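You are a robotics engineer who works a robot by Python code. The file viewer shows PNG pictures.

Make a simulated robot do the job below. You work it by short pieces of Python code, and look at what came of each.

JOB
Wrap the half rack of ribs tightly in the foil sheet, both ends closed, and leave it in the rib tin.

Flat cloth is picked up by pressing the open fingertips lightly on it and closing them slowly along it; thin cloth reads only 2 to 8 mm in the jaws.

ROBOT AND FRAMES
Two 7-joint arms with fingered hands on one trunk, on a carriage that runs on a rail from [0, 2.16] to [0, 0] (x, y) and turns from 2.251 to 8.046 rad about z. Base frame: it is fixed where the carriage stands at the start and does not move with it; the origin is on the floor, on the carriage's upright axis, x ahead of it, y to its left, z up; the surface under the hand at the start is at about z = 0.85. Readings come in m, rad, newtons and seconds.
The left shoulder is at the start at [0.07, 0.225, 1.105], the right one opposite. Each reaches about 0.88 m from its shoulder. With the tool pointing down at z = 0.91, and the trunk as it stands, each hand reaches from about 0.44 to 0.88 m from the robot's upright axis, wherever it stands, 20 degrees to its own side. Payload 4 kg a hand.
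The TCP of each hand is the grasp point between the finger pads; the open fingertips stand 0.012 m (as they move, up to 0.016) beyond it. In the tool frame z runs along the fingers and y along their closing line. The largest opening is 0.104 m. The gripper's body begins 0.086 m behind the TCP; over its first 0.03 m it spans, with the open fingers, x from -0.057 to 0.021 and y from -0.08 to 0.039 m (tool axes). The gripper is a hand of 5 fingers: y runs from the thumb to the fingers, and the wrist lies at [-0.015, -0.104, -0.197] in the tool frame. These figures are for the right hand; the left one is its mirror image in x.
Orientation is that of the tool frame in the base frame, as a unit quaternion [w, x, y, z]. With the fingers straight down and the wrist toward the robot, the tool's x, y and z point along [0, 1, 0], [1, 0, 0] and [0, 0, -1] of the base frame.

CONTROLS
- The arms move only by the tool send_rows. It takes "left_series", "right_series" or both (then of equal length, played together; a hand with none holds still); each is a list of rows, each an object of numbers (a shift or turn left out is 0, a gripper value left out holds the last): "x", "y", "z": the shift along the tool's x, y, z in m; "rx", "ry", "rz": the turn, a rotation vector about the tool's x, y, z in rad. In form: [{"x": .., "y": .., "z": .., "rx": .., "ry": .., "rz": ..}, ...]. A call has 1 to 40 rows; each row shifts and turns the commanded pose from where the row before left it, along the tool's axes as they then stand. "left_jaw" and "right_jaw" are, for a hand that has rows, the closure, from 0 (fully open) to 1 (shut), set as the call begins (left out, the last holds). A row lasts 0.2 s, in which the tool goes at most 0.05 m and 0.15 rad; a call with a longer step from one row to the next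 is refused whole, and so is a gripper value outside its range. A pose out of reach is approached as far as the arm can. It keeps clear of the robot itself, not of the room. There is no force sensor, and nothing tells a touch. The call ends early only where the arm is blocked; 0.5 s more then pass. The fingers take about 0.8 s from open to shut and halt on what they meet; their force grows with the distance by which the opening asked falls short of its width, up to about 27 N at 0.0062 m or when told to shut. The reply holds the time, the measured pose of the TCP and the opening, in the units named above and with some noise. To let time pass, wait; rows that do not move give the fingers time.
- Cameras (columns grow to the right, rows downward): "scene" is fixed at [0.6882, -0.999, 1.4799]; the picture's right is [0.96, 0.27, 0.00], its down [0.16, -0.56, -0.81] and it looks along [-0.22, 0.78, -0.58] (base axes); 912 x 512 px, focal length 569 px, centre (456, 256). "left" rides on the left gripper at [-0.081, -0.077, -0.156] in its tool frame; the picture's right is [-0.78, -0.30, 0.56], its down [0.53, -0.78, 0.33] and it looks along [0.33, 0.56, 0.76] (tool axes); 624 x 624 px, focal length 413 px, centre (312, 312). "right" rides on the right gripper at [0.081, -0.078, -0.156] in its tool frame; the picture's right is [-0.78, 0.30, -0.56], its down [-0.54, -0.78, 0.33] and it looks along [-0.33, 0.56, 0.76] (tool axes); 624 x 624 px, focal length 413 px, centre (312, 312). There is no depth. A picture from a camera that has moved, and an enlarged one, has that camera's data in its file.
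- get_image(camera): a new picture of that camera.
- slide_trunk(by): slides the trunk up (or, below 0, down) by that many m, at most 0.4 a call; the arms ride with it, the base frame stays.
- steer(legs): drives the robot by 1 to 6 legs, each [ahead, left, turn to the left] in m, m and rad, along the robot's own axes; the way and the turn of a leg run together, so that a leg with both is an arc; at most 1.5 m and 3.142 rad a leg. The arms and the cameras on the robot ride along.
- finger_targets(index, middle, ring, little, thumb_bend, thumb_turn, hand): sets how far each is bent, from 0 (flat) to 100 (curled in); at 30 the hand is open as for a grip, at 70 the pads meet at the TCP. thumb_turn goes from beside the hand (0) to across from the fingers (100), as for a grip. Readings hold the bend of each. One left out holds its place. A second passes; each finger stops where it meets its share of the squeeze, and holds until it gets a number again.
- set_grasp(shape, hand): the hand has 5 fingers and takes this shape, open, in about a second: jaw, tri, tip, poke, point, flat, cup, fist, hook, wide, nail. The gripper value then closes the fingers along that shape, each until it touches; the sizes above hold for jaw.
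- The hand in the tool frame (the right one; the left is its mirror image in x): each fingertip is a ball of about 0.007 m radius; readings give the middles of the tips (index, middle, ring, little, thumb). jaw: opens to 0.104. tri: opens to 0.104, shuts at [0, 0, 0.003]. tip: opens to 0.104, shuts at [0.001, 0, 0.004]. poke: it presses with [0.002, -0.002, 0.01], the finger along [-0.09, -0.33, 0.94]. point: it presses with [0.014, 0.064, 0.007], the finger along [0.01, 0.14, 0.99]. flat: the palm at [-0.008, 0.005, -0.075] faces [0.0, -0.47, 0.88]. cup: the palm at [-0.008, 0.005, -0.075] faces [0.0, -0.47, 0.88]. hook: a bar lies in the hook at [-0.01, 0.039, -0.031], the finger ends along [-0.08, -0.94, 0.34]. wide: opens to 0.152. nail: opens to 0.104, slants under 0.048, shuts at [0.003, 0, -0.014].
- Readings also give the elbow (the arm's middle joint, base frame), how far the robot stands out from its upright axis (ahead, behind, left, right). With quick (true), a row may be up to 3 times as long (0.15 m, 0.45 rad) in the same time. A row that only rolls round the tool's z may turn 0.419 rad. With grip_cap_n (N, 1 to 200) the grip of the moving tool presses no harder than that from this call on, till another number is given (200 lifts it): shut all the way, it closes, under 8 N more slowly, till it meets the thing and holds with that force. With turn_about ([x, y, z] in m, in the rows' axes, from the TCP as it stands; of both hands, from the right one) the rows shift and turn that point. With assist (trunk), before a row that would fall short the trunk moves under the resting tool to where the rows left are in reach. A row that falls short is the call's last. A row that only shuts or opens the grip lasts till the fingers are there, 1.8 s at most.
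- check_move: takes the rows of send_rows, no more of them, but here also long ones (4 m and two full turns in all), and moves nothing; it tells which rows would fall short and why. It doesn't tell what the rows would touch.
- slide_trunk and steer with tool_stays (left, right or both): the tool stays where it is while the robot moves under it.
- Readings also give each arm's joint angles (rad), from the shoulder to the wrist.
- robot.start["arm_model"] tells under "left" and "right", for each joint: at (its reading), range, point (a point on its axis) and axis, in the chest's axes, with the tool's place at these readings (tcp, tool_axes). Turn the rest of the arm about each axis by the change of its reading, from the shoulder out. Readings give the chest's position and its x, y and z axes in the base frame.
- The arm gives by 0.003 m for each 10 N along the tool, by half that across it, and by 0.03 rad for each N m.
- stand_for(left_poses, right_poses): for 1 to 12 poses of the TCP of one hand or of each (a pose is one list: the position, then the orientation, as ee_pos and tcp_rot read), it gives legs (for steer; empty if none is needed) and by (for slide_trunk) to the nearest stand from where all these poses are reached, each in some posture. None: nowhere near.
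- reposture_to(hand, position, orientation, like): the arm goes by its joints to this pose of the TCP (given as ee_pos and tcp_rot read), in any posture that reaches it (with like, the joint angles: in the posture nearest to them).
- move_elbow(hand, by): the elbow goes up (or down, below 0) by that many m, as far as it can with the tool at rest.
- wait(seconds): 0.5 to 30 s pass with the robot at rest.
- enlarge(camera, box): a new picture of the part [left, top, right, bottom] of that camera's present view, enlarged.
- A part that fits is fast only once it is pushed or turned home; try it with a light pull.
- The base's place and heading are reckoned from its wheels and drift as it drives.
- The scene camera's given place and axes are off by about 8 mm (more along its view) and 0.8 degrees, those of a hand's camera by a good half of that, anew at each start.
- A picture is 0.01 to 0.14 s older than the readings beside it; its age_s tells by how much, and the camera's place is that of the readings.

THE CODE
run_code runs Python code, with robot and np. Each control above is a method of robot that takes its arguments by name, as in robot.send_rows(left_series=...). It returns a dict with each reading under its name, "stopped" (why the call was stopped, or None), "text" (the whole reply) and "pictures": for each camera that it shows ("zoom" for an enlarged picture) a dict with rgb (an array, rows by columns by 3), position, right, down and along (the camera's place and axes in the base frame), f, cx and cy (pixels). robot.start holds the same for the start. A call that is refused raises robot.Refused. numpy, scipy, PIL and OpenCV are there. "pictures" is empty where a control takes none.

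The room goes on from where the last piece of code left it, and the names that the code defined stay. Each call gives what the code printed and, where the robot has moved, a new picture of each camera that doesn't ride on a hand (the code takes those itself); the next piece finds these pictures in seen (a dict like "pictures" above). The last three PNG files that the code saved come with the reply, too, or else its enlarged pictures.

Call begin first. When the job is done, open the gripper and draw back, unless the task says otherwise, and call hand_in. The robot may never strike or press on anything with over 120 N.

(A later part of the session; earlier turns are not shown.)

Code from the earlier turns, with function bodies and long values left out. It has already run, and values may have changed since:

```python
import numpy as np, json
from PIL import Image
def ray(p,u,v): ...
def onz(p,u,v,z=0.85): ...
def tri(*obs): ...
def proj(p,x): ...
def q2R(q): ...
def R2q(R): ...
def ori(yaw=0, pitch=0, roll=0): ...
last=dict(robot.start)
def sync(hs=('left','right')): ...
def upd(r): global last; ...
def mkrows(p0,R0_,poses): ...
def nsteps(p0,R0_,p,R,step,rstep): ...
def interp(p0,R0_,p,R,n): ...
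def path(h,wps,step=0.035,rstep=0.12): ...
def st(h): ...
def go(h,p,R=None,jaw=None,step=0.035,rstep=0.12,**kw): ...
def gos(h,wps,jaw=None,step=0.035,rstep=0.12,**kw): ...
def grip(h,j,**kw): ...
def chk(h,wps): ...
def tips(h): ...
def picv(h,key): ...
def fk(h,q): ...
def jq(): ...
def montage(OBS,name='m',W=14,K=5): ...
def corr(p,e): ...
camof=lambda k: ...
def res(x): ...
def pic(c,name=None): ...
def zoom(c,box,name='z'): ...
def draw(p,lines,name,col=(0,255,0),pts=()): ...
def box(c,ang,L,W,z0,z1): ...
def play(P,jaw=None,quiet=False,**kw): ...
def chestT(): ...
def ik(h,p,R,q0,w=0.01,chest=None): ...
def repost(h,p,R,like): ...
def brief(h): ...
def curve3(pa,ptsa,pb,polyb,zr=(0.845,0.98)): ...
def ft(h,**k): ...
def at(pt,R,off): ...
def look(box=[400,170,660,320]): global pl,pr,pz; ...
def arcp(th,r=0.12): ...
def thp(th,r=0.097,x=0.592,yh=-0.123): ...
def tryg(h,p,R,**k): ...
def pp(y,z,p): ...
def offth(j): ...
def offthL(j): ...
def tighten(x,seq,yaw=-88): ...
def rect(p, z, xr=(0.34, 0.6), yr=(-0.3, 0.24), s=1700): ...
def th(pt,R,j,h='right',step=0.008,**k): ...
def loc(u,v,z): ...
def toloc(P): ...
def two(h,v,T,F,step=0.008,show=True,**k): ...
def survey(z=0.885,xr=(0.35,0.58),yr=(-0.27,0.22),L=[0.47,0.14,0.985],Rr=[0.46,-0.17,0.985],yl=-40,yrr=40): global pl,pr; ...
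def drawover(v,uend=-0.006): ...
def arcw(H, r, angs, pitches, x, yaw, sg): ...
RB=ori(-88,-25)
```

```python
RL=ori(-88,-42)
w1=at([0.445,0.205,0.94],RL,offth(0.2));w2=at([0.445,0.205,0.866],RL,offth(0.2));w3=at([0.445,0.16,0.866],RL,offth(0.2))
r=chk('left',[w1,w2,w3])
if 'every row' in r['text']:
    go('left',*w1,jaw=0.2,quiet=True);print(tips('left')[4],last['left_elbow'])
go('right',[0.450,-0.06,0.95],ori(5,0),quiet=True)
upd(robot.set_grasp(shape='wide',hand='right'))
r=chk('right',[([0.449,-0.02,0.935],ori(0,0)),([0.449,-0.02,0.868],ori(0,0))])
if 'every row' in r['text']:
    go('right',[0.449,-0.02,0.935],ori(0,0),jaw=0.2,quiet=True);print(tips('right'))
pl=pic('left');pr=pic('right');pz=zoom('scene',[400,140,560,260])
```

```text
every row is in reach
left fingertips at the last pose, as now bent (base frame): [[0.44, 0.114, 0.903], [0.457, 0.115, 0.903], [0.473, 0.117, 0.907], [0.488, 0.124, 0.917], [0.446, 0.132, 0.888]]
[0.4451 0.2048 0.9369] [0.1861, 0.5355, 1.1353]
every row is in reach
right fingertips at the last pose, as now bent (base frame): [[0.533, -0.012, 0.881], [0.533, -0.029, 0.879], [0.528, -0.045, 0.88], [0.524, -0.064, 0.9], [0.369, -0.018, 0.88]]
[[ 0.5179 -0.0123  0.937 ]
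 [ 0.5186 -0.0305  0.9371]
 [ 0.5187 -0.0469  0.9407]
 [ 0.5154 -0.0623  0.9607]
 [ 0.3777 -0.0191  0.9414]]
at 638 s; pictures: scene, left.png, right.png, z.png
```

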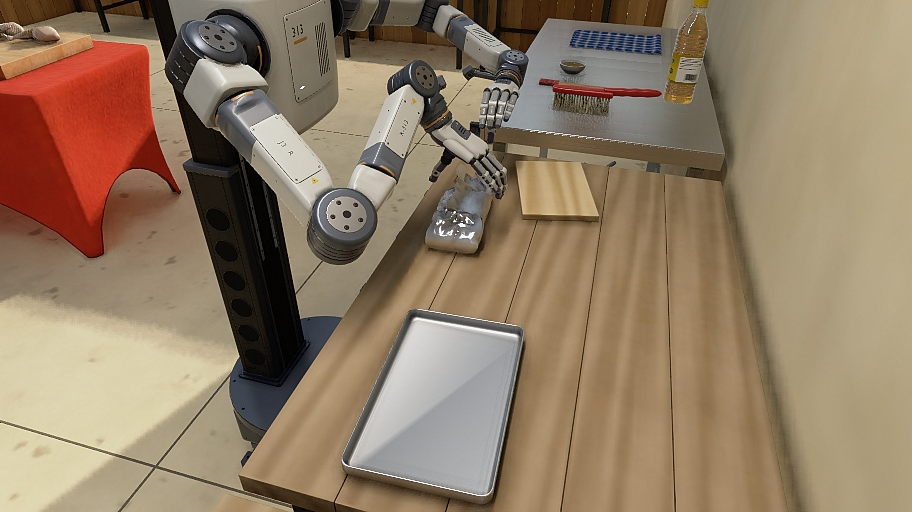

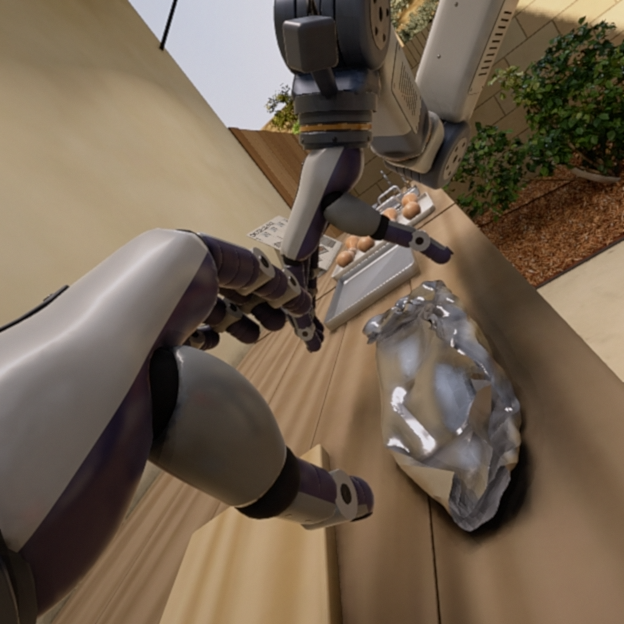

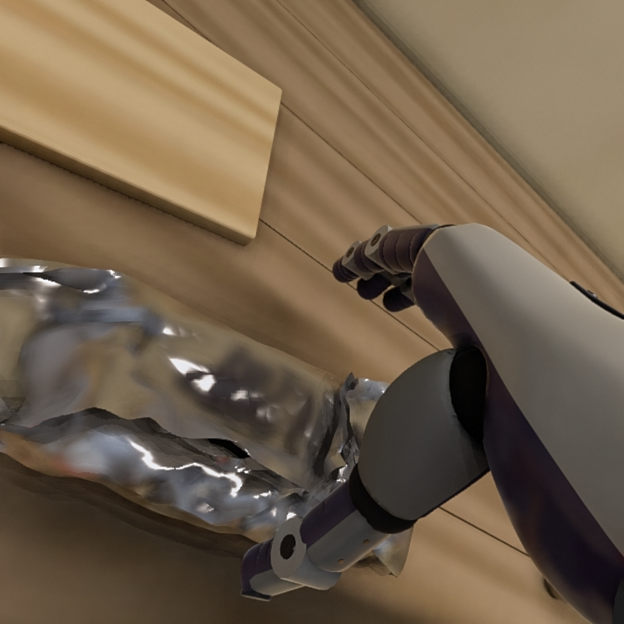

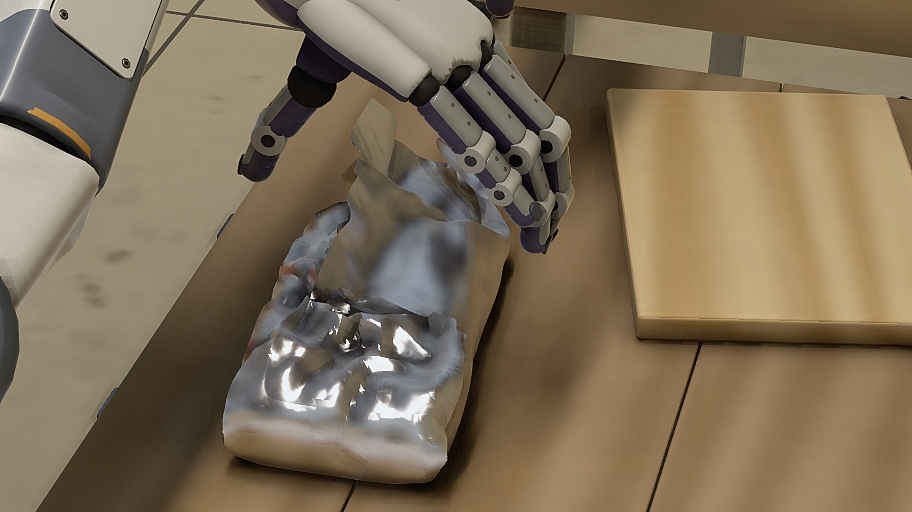

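```python
for z in (0.853,0.86,0.87):print(onz(pl,470,532,z))
pl0=pl
go('right',[0.449,-0.02,0.868],ori(0,0),jaw=0.25,step=0.012,quiet=True);print(tips('right'))
grip('right',1.0,grip_cap_n=14,quiet=True);brief('right')
go('right',[0.449,-0.02,0.902],ori(0,0),step=0.006,quiet=True);brief('right')
pl=pic('left');pr=pic('right');pz=zoom('scene',[400,140,560,260])
```

```text
[0.4383 0.1565 0.853 ]
[0.4352 0.1632 0.86  ]
[0.4309 0.1726 0.87  ]
[[ 0.5141 -0.0122  0.8666]
 [ 0.5154 -0.0295  0.8652]
 [ 0.5156 -0.0452  0.8697]
 [ 0.5146 -0.0609  0.8898]
 [ 0.3866 -0.0176  0.8675]]
cmd [ 0.449 -0.02   0.868] err [0.0016 0.0005 0.0003] rot [-0.1  0.4  0.2] w 0.0936 tipz [0.8634 0.8641 0.8682 0.8829 0.865 ] [33.0, 38.0, 37.0, 39.0, 32.0, 97.0]
cmd [ 0.449 -0.02   0.902] err [ 0.0016  0.0006 -0.0018] rot [-0.2  0.3  0.2] w 0.0854 tipz [0.8951 0.8956 0.9011 0.912  0.8958] [36.0, 48.0, 46.0, 47.0, 35.0, 98.0]
at 644 s; pictures: scene, left.png, right.png, z.png
```

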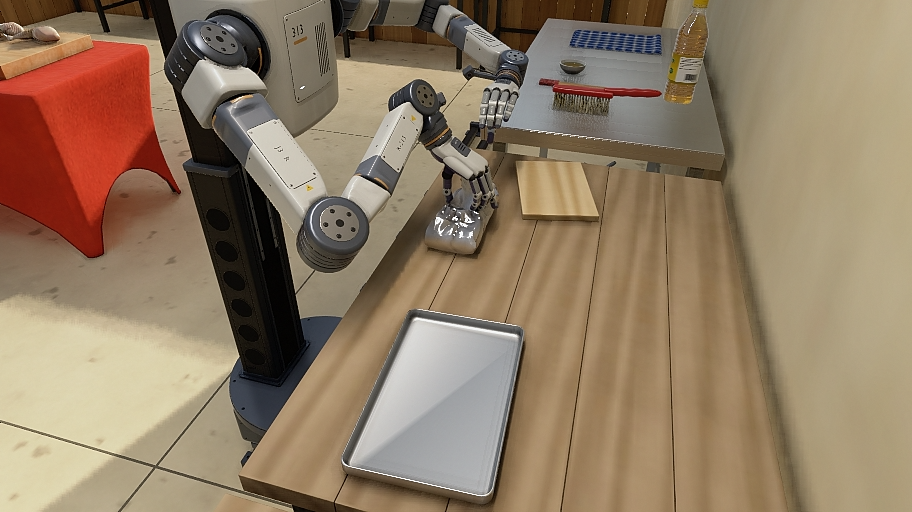

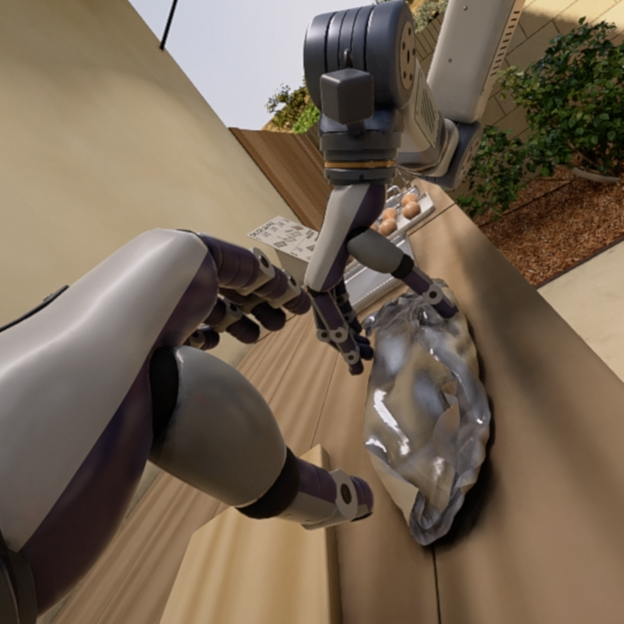

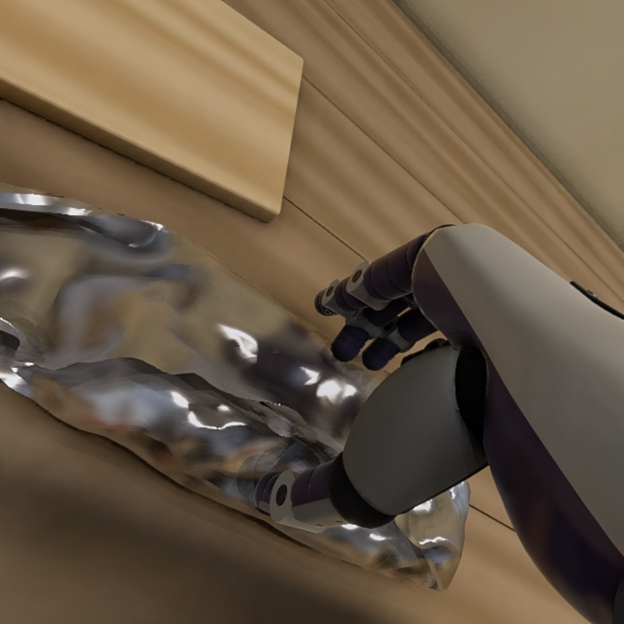

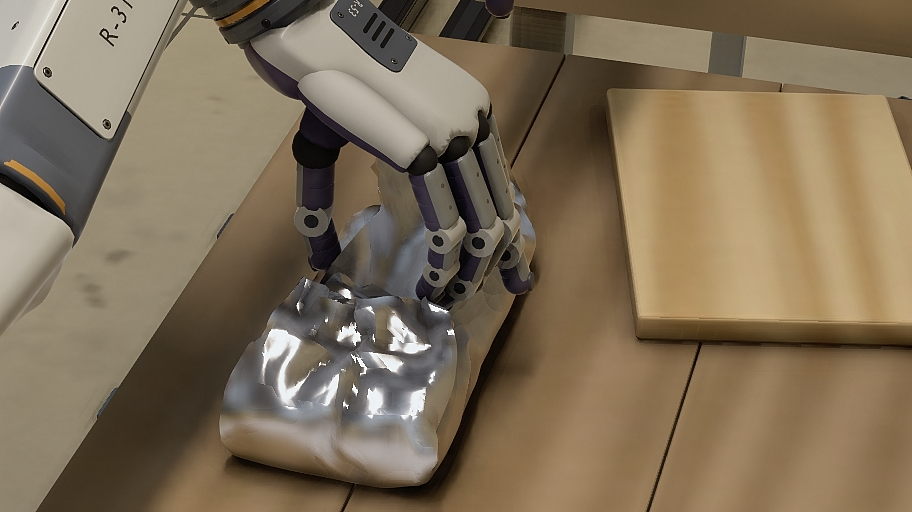

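```python
grip('right',0.2,quiet=True)
go('right',[0.449,-0.02,0.925],ori(0,0),step=0.012,quiet=True);print(tips('right'))
pl=pic('left');pr=pic('right');pz=zoom('scene',[400,140,560,260])
a=rect(pl,0.872,xr=(0.36,0.56),yr=(-0.2,0.22),s=2200);b=rect(pr,0.872,xr=(0.36,0.56),yr=(-0.2,0.22),s=2200)
Image.fromarray(np.vstack([a,b])).save('rect.png')
```

```text
[[ 0.5188 -0.0135  0.9274]
 [ 0.5178 -0.0306  0.9259]
 [ 0.5179 -0.0478  0.9296]
 [ 0.512  -0.0628  0.9482]
 [ 0.3824 -0.0187  0.9283]]
at 650 s; pictures: scene, right.png, z.png, rect.png
```

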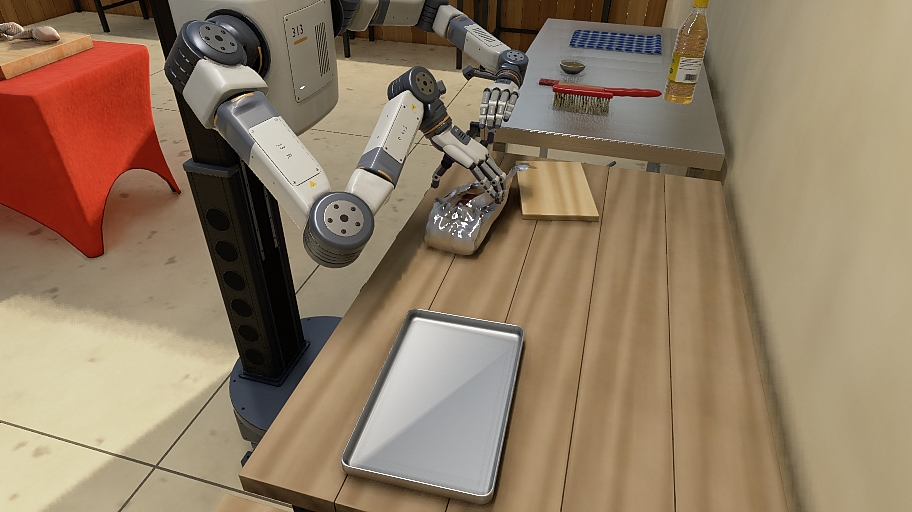

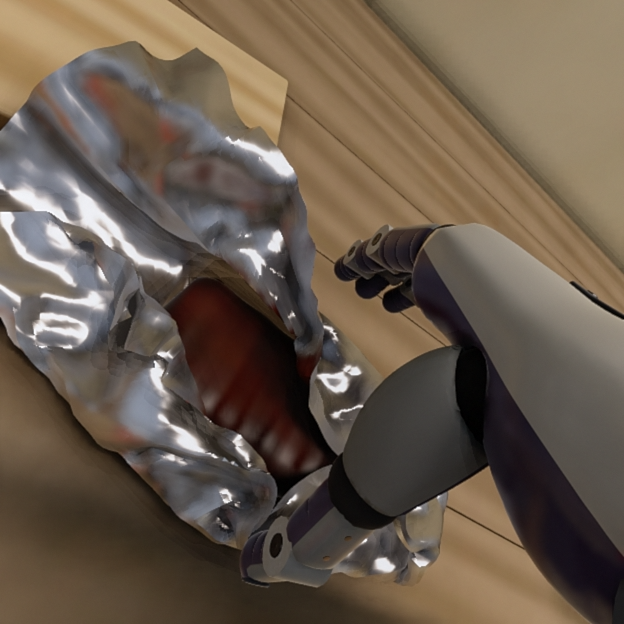

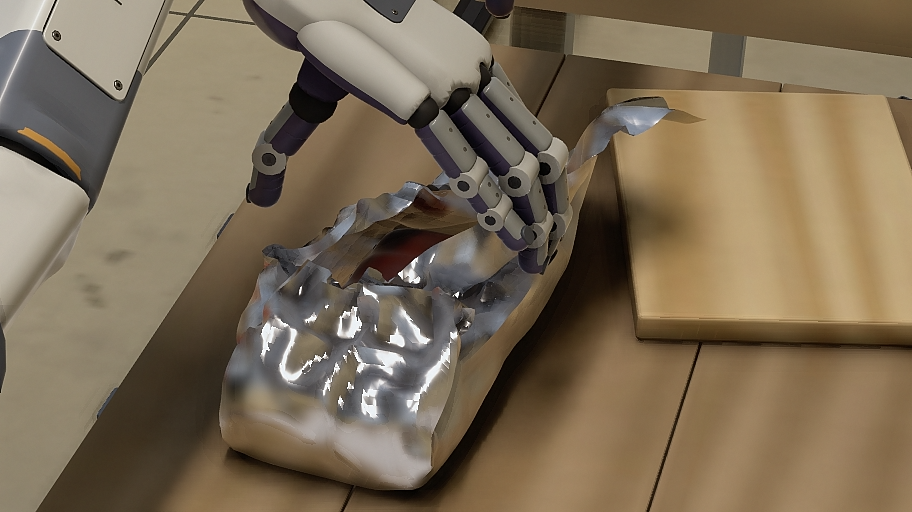

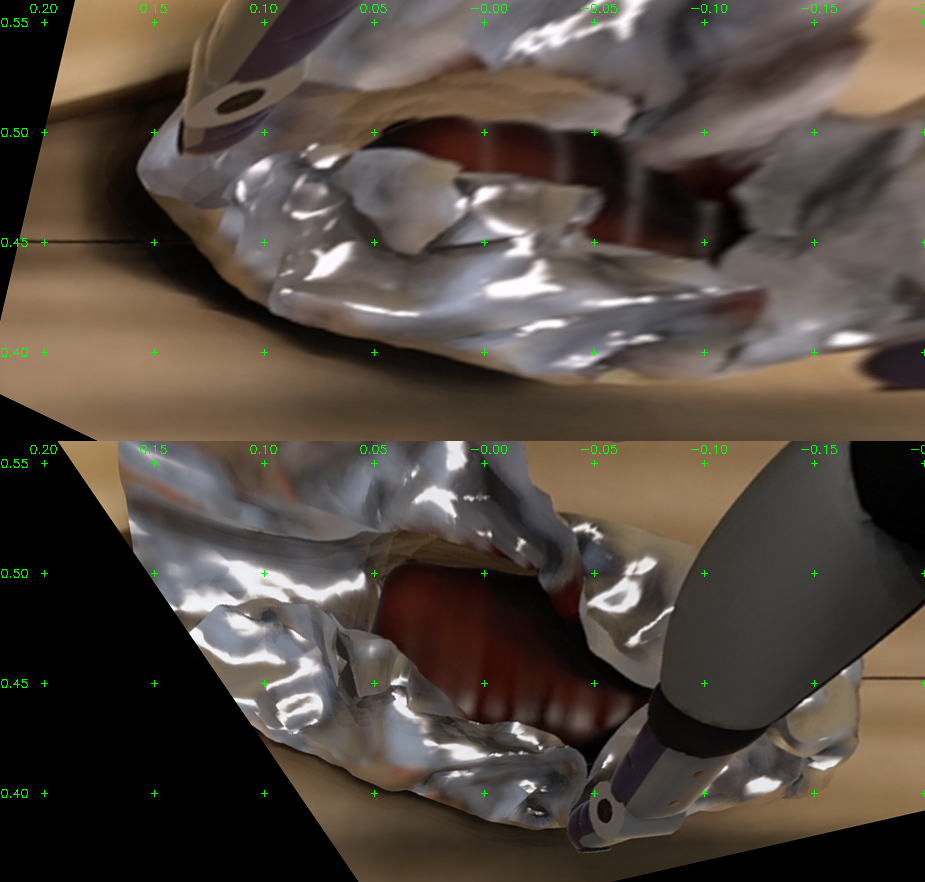

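```python
pl=pic('left','l0')
go('right',[0.449,-0.025,0.955],ori(0,0),step=0.01,quiet=True)
pr=pic('right');pz=zoom('scene',[400,140,560,260])
```

```text
at 651 s; pictures: scene, l0.png, right.png, z.png
```

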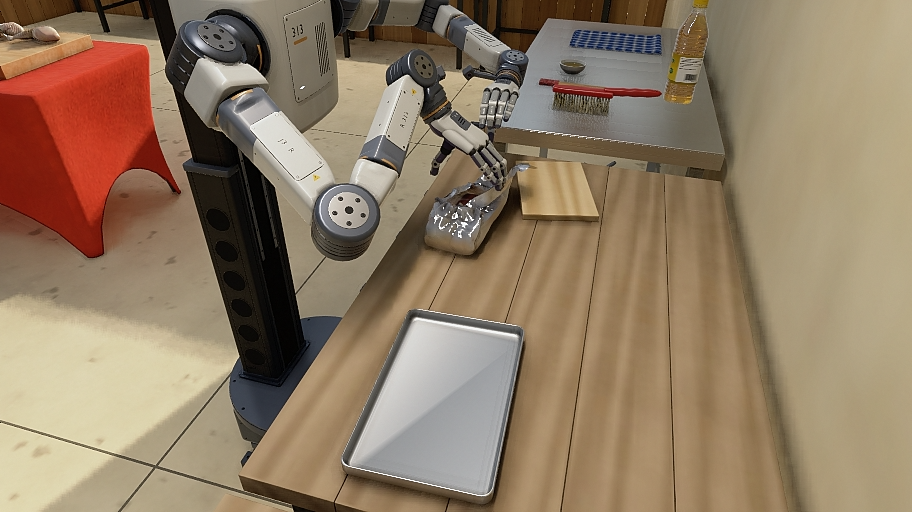

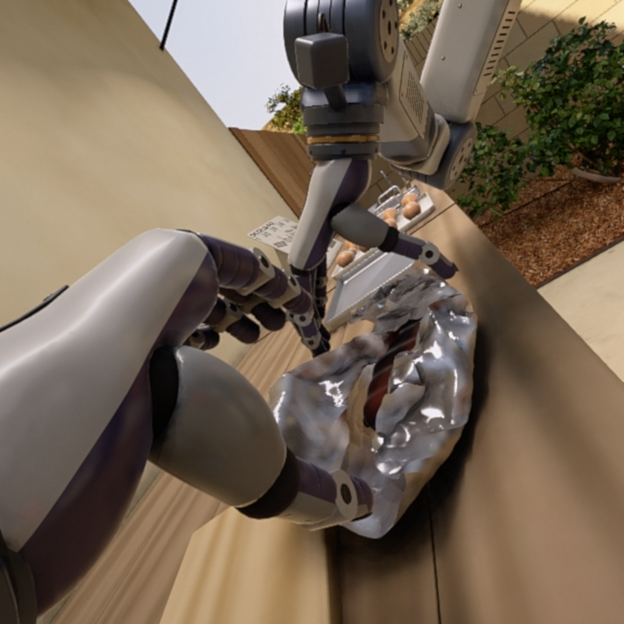

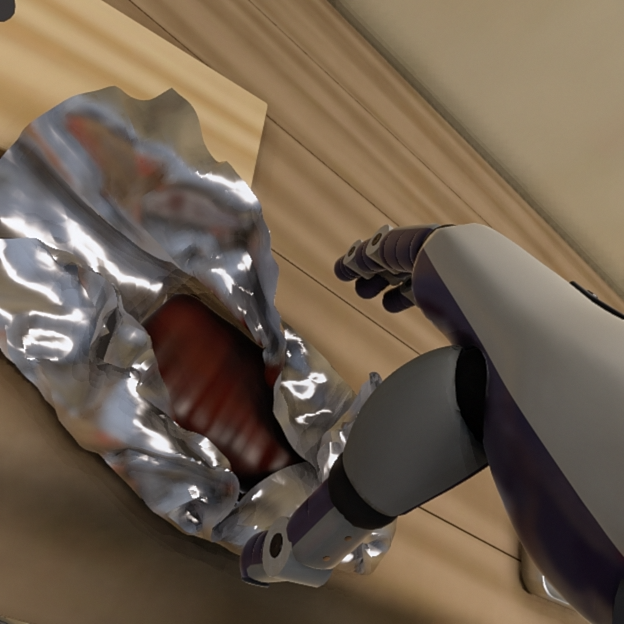

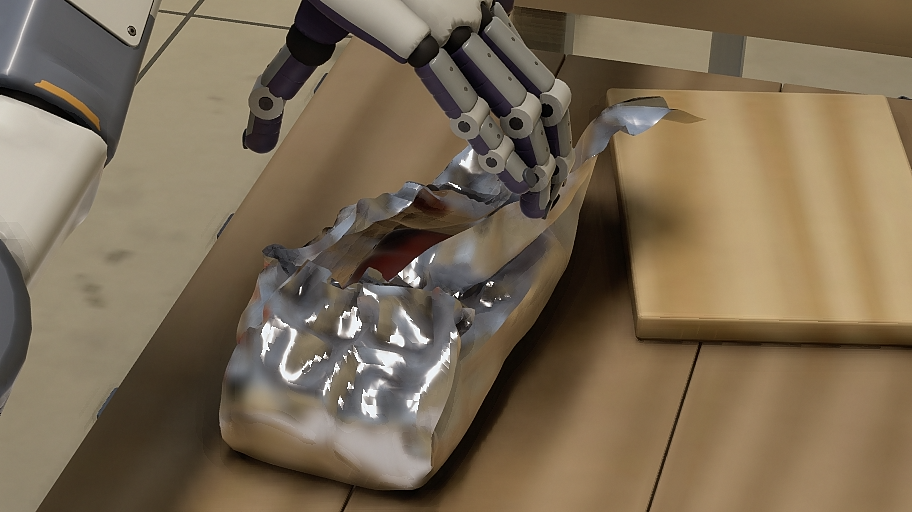

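```python
go('left',[0.46,0.20,1.03],ori(-70,-10),quiet=True)
go('right',[0.46,-0.08,0.99],ori(15),quiet=True)
survey(z=0.895,L=[0.49,0.15,1.03],Rr=[0.47,-0.15,1.0],xr=(0.36,0.60),yr=(-0.2,0.22))
```

```text
at 656 s; pictures: scene, left.png, right.png, rect.png
```

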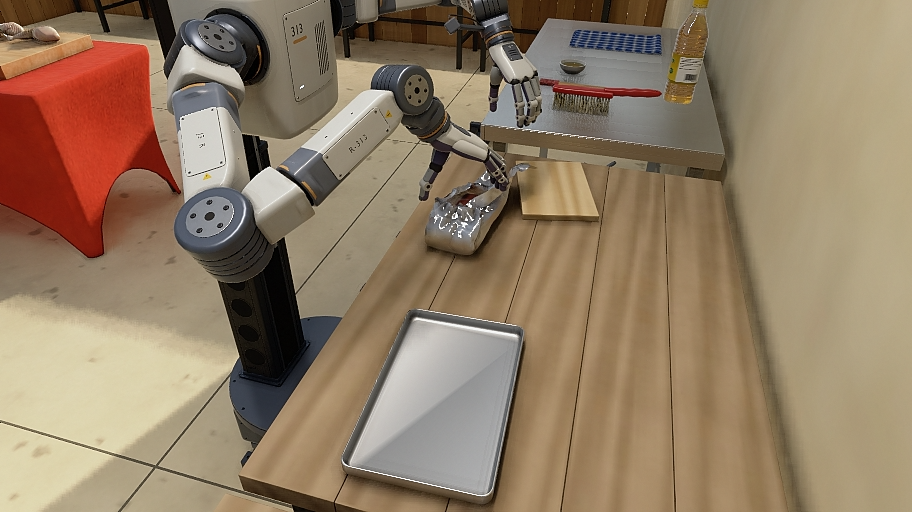

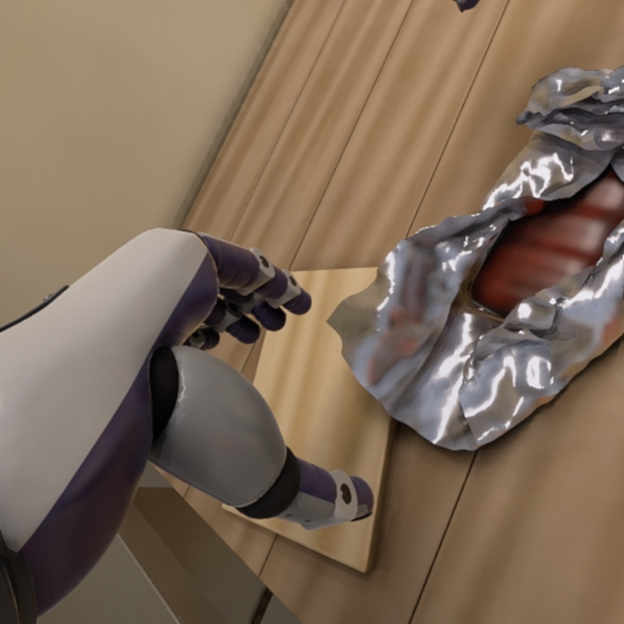

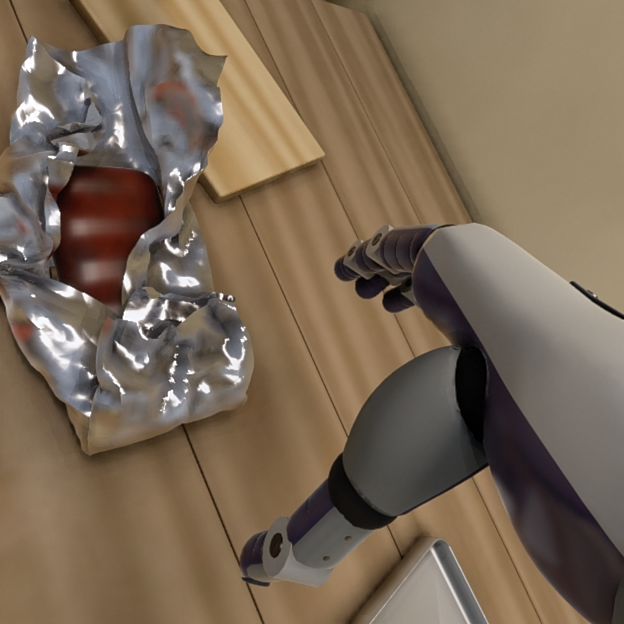

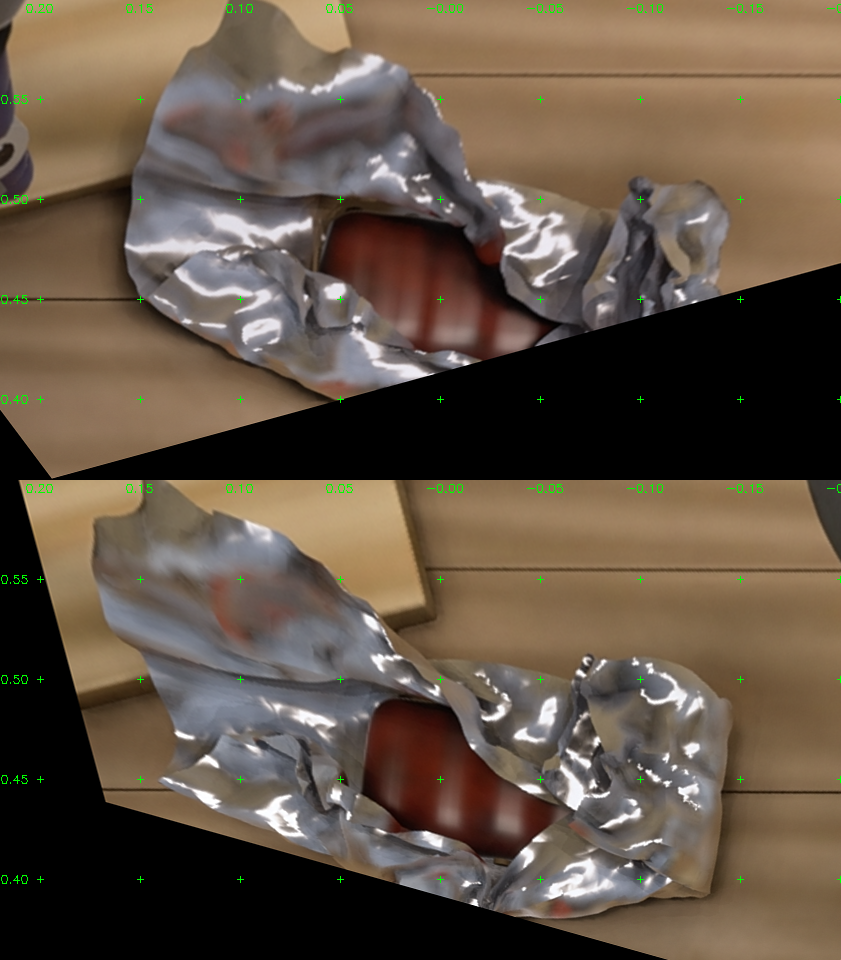

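```python
print(tri((pl,327,321),(pr,226,56)),tri((pl,473,293),(pr,150,175)),tri((pl,476,448),(pr,32,37)))
pl1,pr1=pl,pr
survey(z=0.895,L=[0.45,0.12,1.02],Rr=[0.44,-0.16,0.99],yl=-35,yrr=35,xr=(0.34,0.58),yr=(-0.2,0.22))
```

```text
(array([0.5729, 0.1083, 0.933 ]), [0.0009, 0.0009]) (array([0.4992, 0.0423, 0.8759]), [0.0003, 0.0003]) (array([0.4531, 0.1486, 0.887 ]), [0.0006, 0.0006])
at 657 s; pictures: scene, left.png, right.png, rect.png
```

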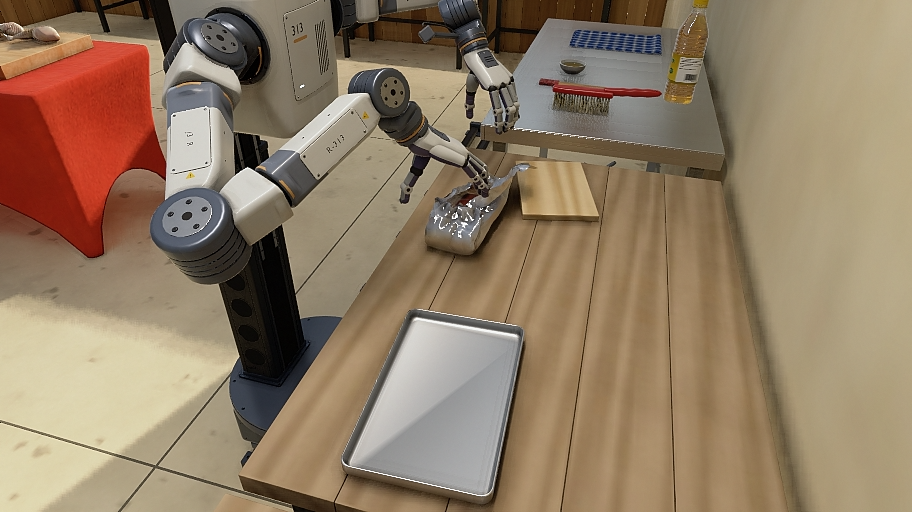

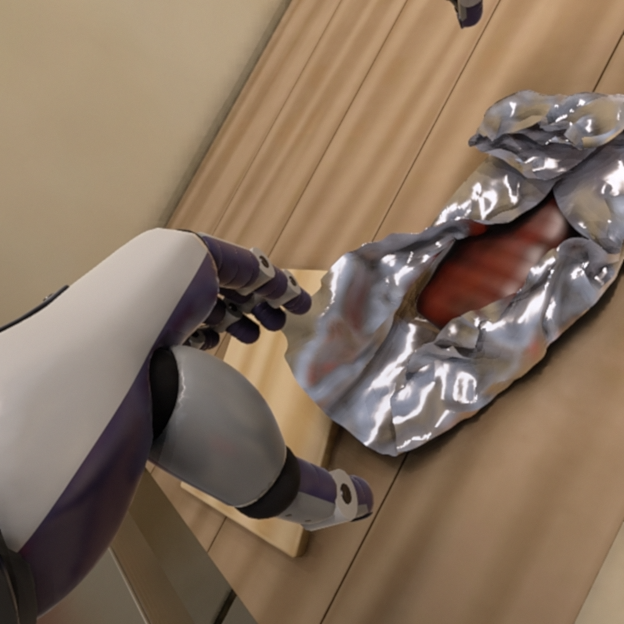

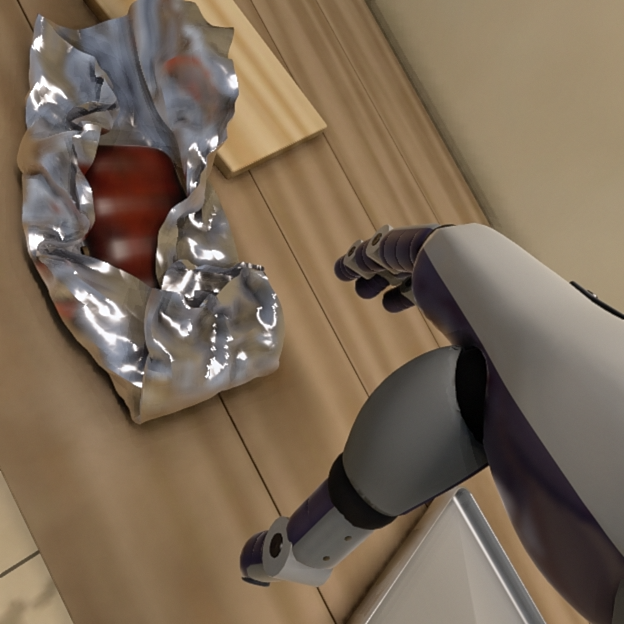

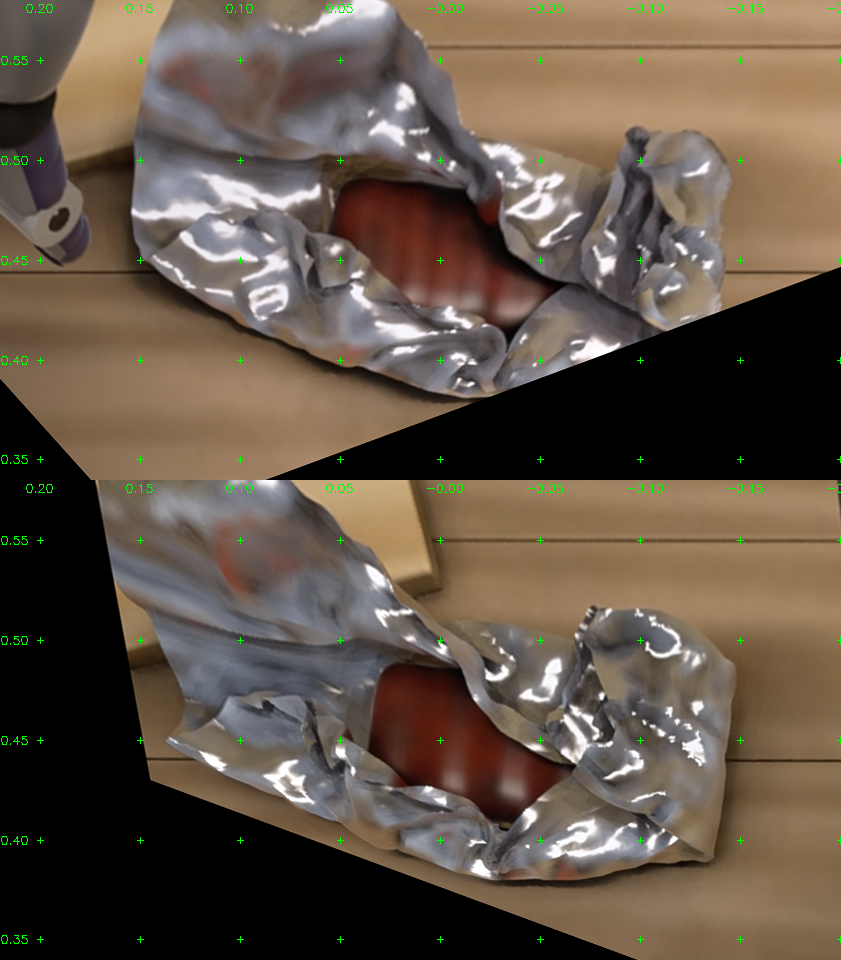

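```python
zl=zoom('left',[374,130,624,380],'zl');zr=zoom('right',[0,80,260,340],'zr');pz=zoom('scene',[415,150,535,230])
```

```text
at 657 s; pictures: zl.png, zr.png, z.png
```

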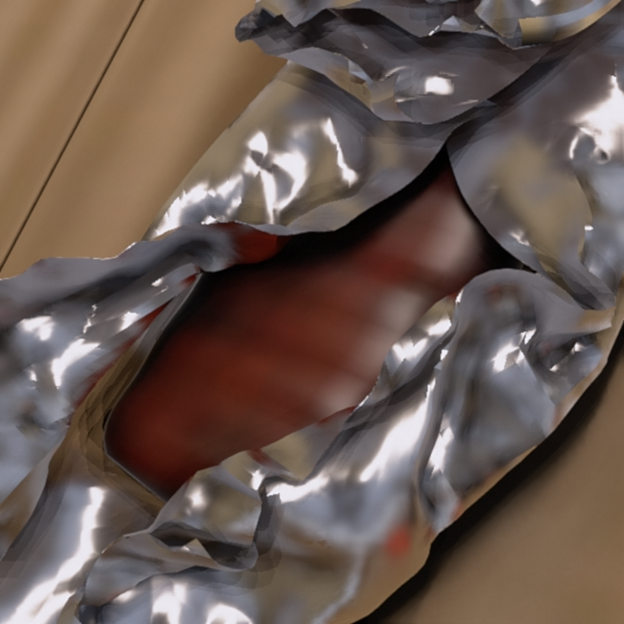

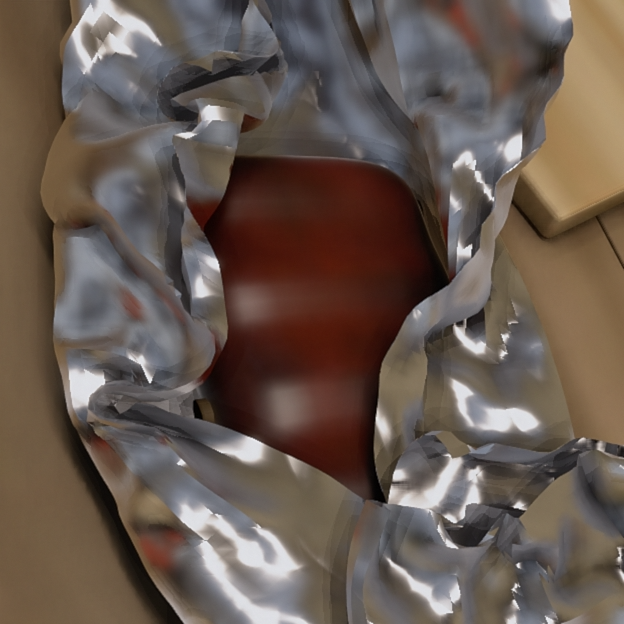

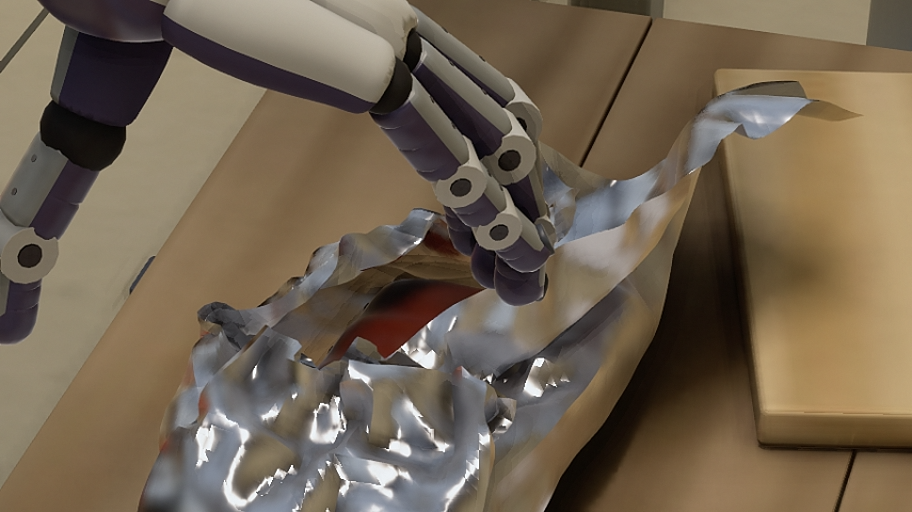

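```python
for a,b in [((610,320),(92,405)),((462,292),(215,345)),((352,410),(203,225)),((200,470),(237,130)),((450,150),(375,500)),((225,235),(470,280)),((330,230),(385,350))]:
    print(a,b,tri((zl,*a),(zr,*b)))
print(tri((zr,92,405),(pz,212,305)), tri((zr,237,130),(pz,430,210)))
print(tri((pl,394,457),(pr,41,15)))
```

```text
(610, 320) (92, 405) (array([ 0.3851, -0.0248,  0.8946]), [0.0004, 0.0004])
(462, 292) (215, 345) (array([ 0.4144, -0.02  ,  0.9032]), [0.0007, 0.0007])
(352, 410) (203, 225) (array([0.4275, 0.0158, 0.8972]), [0.0005, 0.0005])
(200, 470) (237, 130) (array([0.4533, 0.0453, 0.8955]), [0.0047, 0.0047])
(450, 150) (375, 500) (array([ 0.4375, -0.0654,  0.8915]), [0.0007, 0.0007])
(225, 235) (470, 280) (array([ 0.4794, -0.0193,  0.9114]), [0.0022, 0.0022])
(330, 230) (385, 350) (array([ 0.4535, -0.0302,  0.9028]), [0.0001, 0.0001])
(array([ 0.3859, -0.0265,  0.9019]), [0.0024, 0.0024]) (array([0.4421, 0.0339, 0.9128]), [0.0027, 0.0027])
(array([0.4572, 0.1521, 0.8814]), [0.0001, 0.0001])
at 657 s; pictures: none, as the robot has not moved
```

```python
upd(robot.set_grasp(shape='jaw',hand='right'))
RBr=ori(85,-36)
go('right',*at([0.440,-0.100,0.95],RBr,offth(0.92)),jaw=0.92,quiet=True)
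th([0.440,-0.100,0.898],RBr,0.92,step=0.008)
PY=-9;Rt=ori(-9,-30)
w1=at([0.362,-0.018,0.95],Rt,offth(0.2));w2=at([0.362,-0.018,0.885],Rt,offth(0.2));w3=at([0.45,-0.03,0.895],Rt,offth(0.2))
r=chk('left',[w1,w2,w3])
pr=pic('right')
```

```text
[ 0.4421 -0.0976  0.8958] [67.0, 100.0] [ 0.0019  0.0029 -0.0017]
every row is in reach
left fingertips at the last pose, as now bent (base frame): [[0.533, -0.049, 0.941], [0.536, -0.032, 0.942], [0.537, -0.016, 0.945], [0.532, 0.0, 0.958], [0.45, -0.03, 0.893]]
at 662 s; pictures: scene, right.png
```

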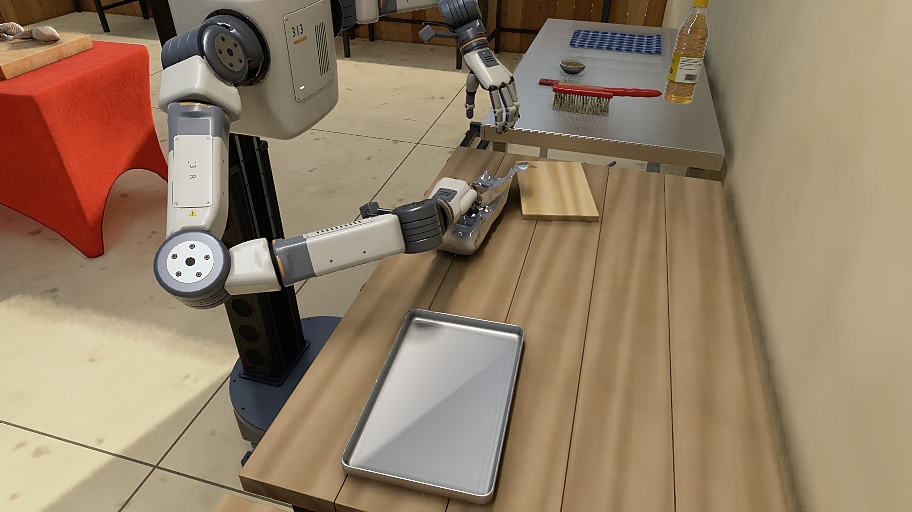

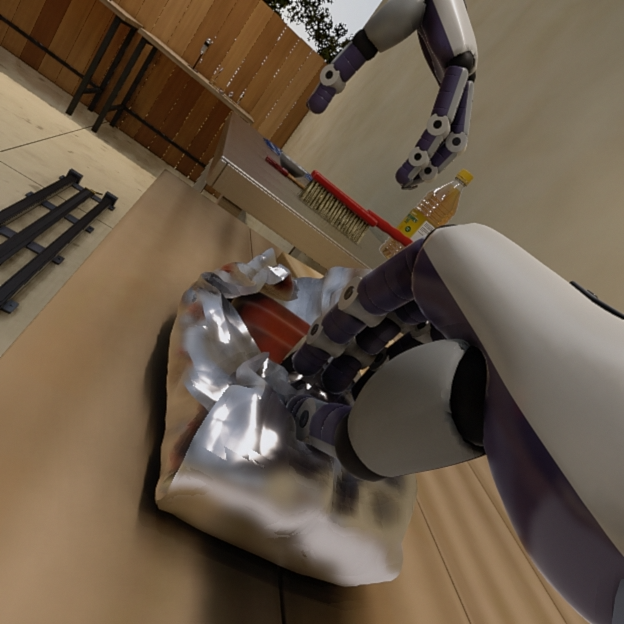

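```python
th([0.440,-0.102,0.893],RBr,0.92,step=0.004)
go('left',*at([0.38,0.04,0.975],ori(-15,-25),offth(0.2)),quiet=True)
go('left',*w1,quiet=True);print(last['left_elbow'])
th([0.362,-0.020,0.884],Rt,0.2,h='left',step=0.015);print(last['left_elbow'])
pl=pic('left');pr=pic('right')
```

```text
[ 0.4414 -0.0993  0.8946] [67.0, 100.0] [0.0019 0.0015 0.0003]
NOTE ['left hand out of reach, approached as far as the arm can: row 4 (row 4: joint 4 at its end (1 is at the shoulder); short by 0.013 m and 0.07 rad)']
STOPPED None
left t 664.4 pos [0.431  0.0597 1.0033] err [0.0086 0.0311 0.0045] roterr [ 7.8 -1.5  6.9] w 0.0832 bend [38.0, 38.0, 38.0, 39.0, 38.0, 98.0] stop None
Traceback (most recent call last):
  File "code154", line 2, in <module>
    go('left',*at([0.38,0.04,0.975],ori(-15,-25),offth(0.2)),quiet=True)
    ~~^^^^^^^^^^^^^^^^^^^^^^^^^^^^^^^^^^^^^^^^^^^^^^^^^^^^^^^^^^^^^^^^^^
  File "code3", line 67, in go
    return play({h:path(h,[(p,R)],step,rstep)},None if jaw is None else {h:jaw},**kw)
  File "code12", line 17, in play
    sync(list(P)); raise RuntimeError('stopped')
                   ^^^^^^^^^^^^^^^^^^^^^^^^^^^^^
RuntimeError: stopped
at 665 s; pictures: scene
```

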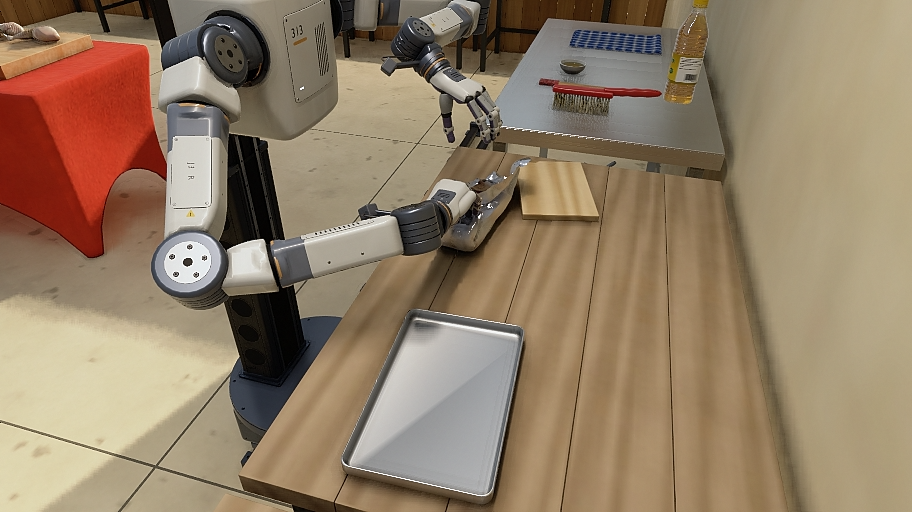

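```python
r=chk('left',[w1,w2,w3])
if 'every row' in r['text']:
    go('left',*w1,quiet=True);print(last['left_elbow'])
    th([0.362,-0.020,0.884],Rt,0.2,h='left',step=0.015);print(last['left_elbow'])
pl=pic('left');pr=pic('right')
```

```text
every row is in reach
left fingertips at the last pose, as now bent (base frame): [[0.534, -0.05, 0.942], [0.537, -0.033, 0.943], [0.538, -0.017, 0.946], [0.533, -0.001, 0.959], [0.451, -0.031, 0.895]]
[0.3865, 0.292, 1.089]
[ 0.3643 -0.021   0.8858] [38.0, 98.0] [ 0.0018 -0.0014  0.0013]
[0.3743, 0.2982, 1.0627]
at 668 s; pictures: scene, left.png, right.png
```

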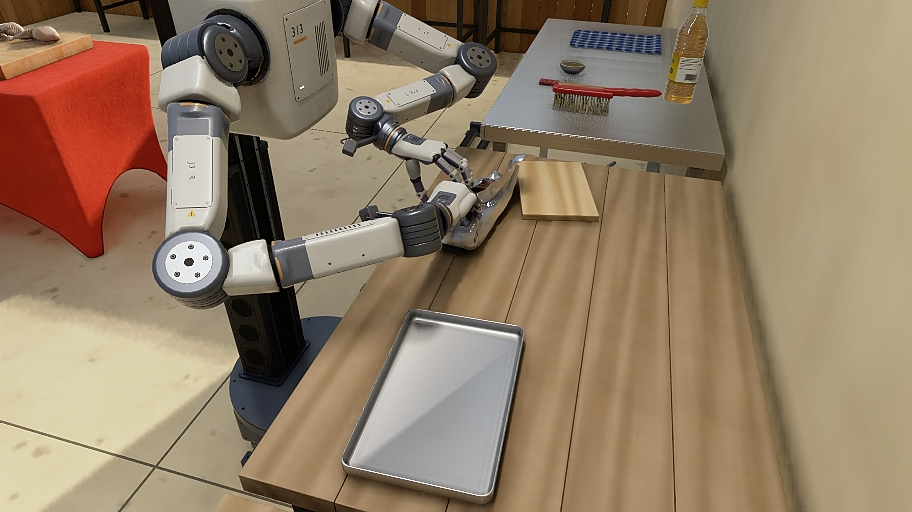

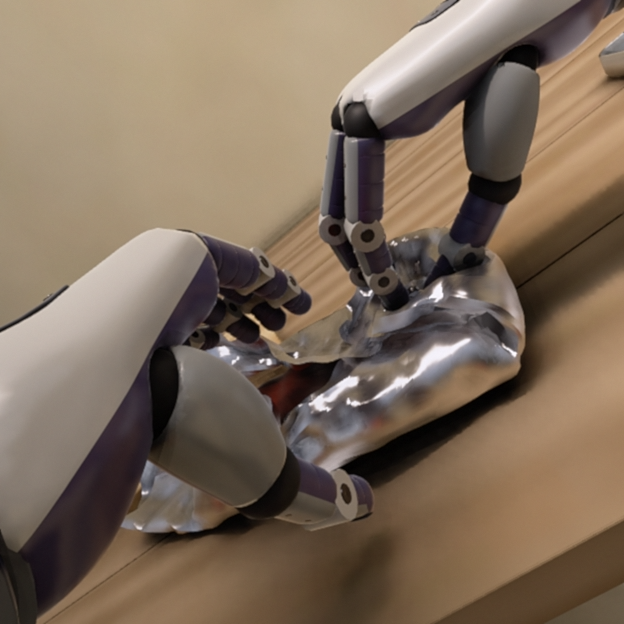

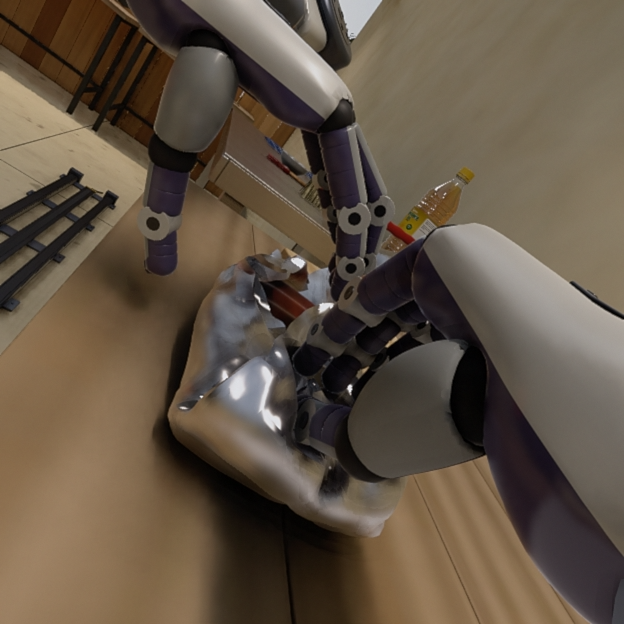

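```python
brief('right');print(tips('right'),tips('left'))
zl=zoom('left',[220,180,560,520],'zl');zr=zoom('right',[130,220,450,540],'zr');pz=zoom('scene',[400,150,560,260])
```

```text
cmd [ 0.4406 -0.0947  0.9021] err [ 0.0022  0.0019 -0.0006] rot [-0.3  0.  -0.2] w 0.0086 tipz [0.9048 0.9055 0.9077 0.9189 0.8929] [67.0, 66.0, 67.0, 67.0, 66.0, 100.0]
[[ 0.437  -0.0806  0.9048]
 [ 0.4552 -0.0813  0.9055]
 [ 0.4696 -0.0852  0.9077]
 [ 0.4863 -0.0932  0.9189]
 [ 0.4416 -0.1009  0.8929]] [[ 0.4473 -0.0405  0.9334]
 [ 0.4504 -0.0242  0.9339]
 [ 0.4513 -0.0077  0.9366]
 [ 0.4458  0.0085  0.9501]
 [ 0.3643 -0.021   0.8858]]
at 668 s; pictures: zl.png, zr.png, z.png
```

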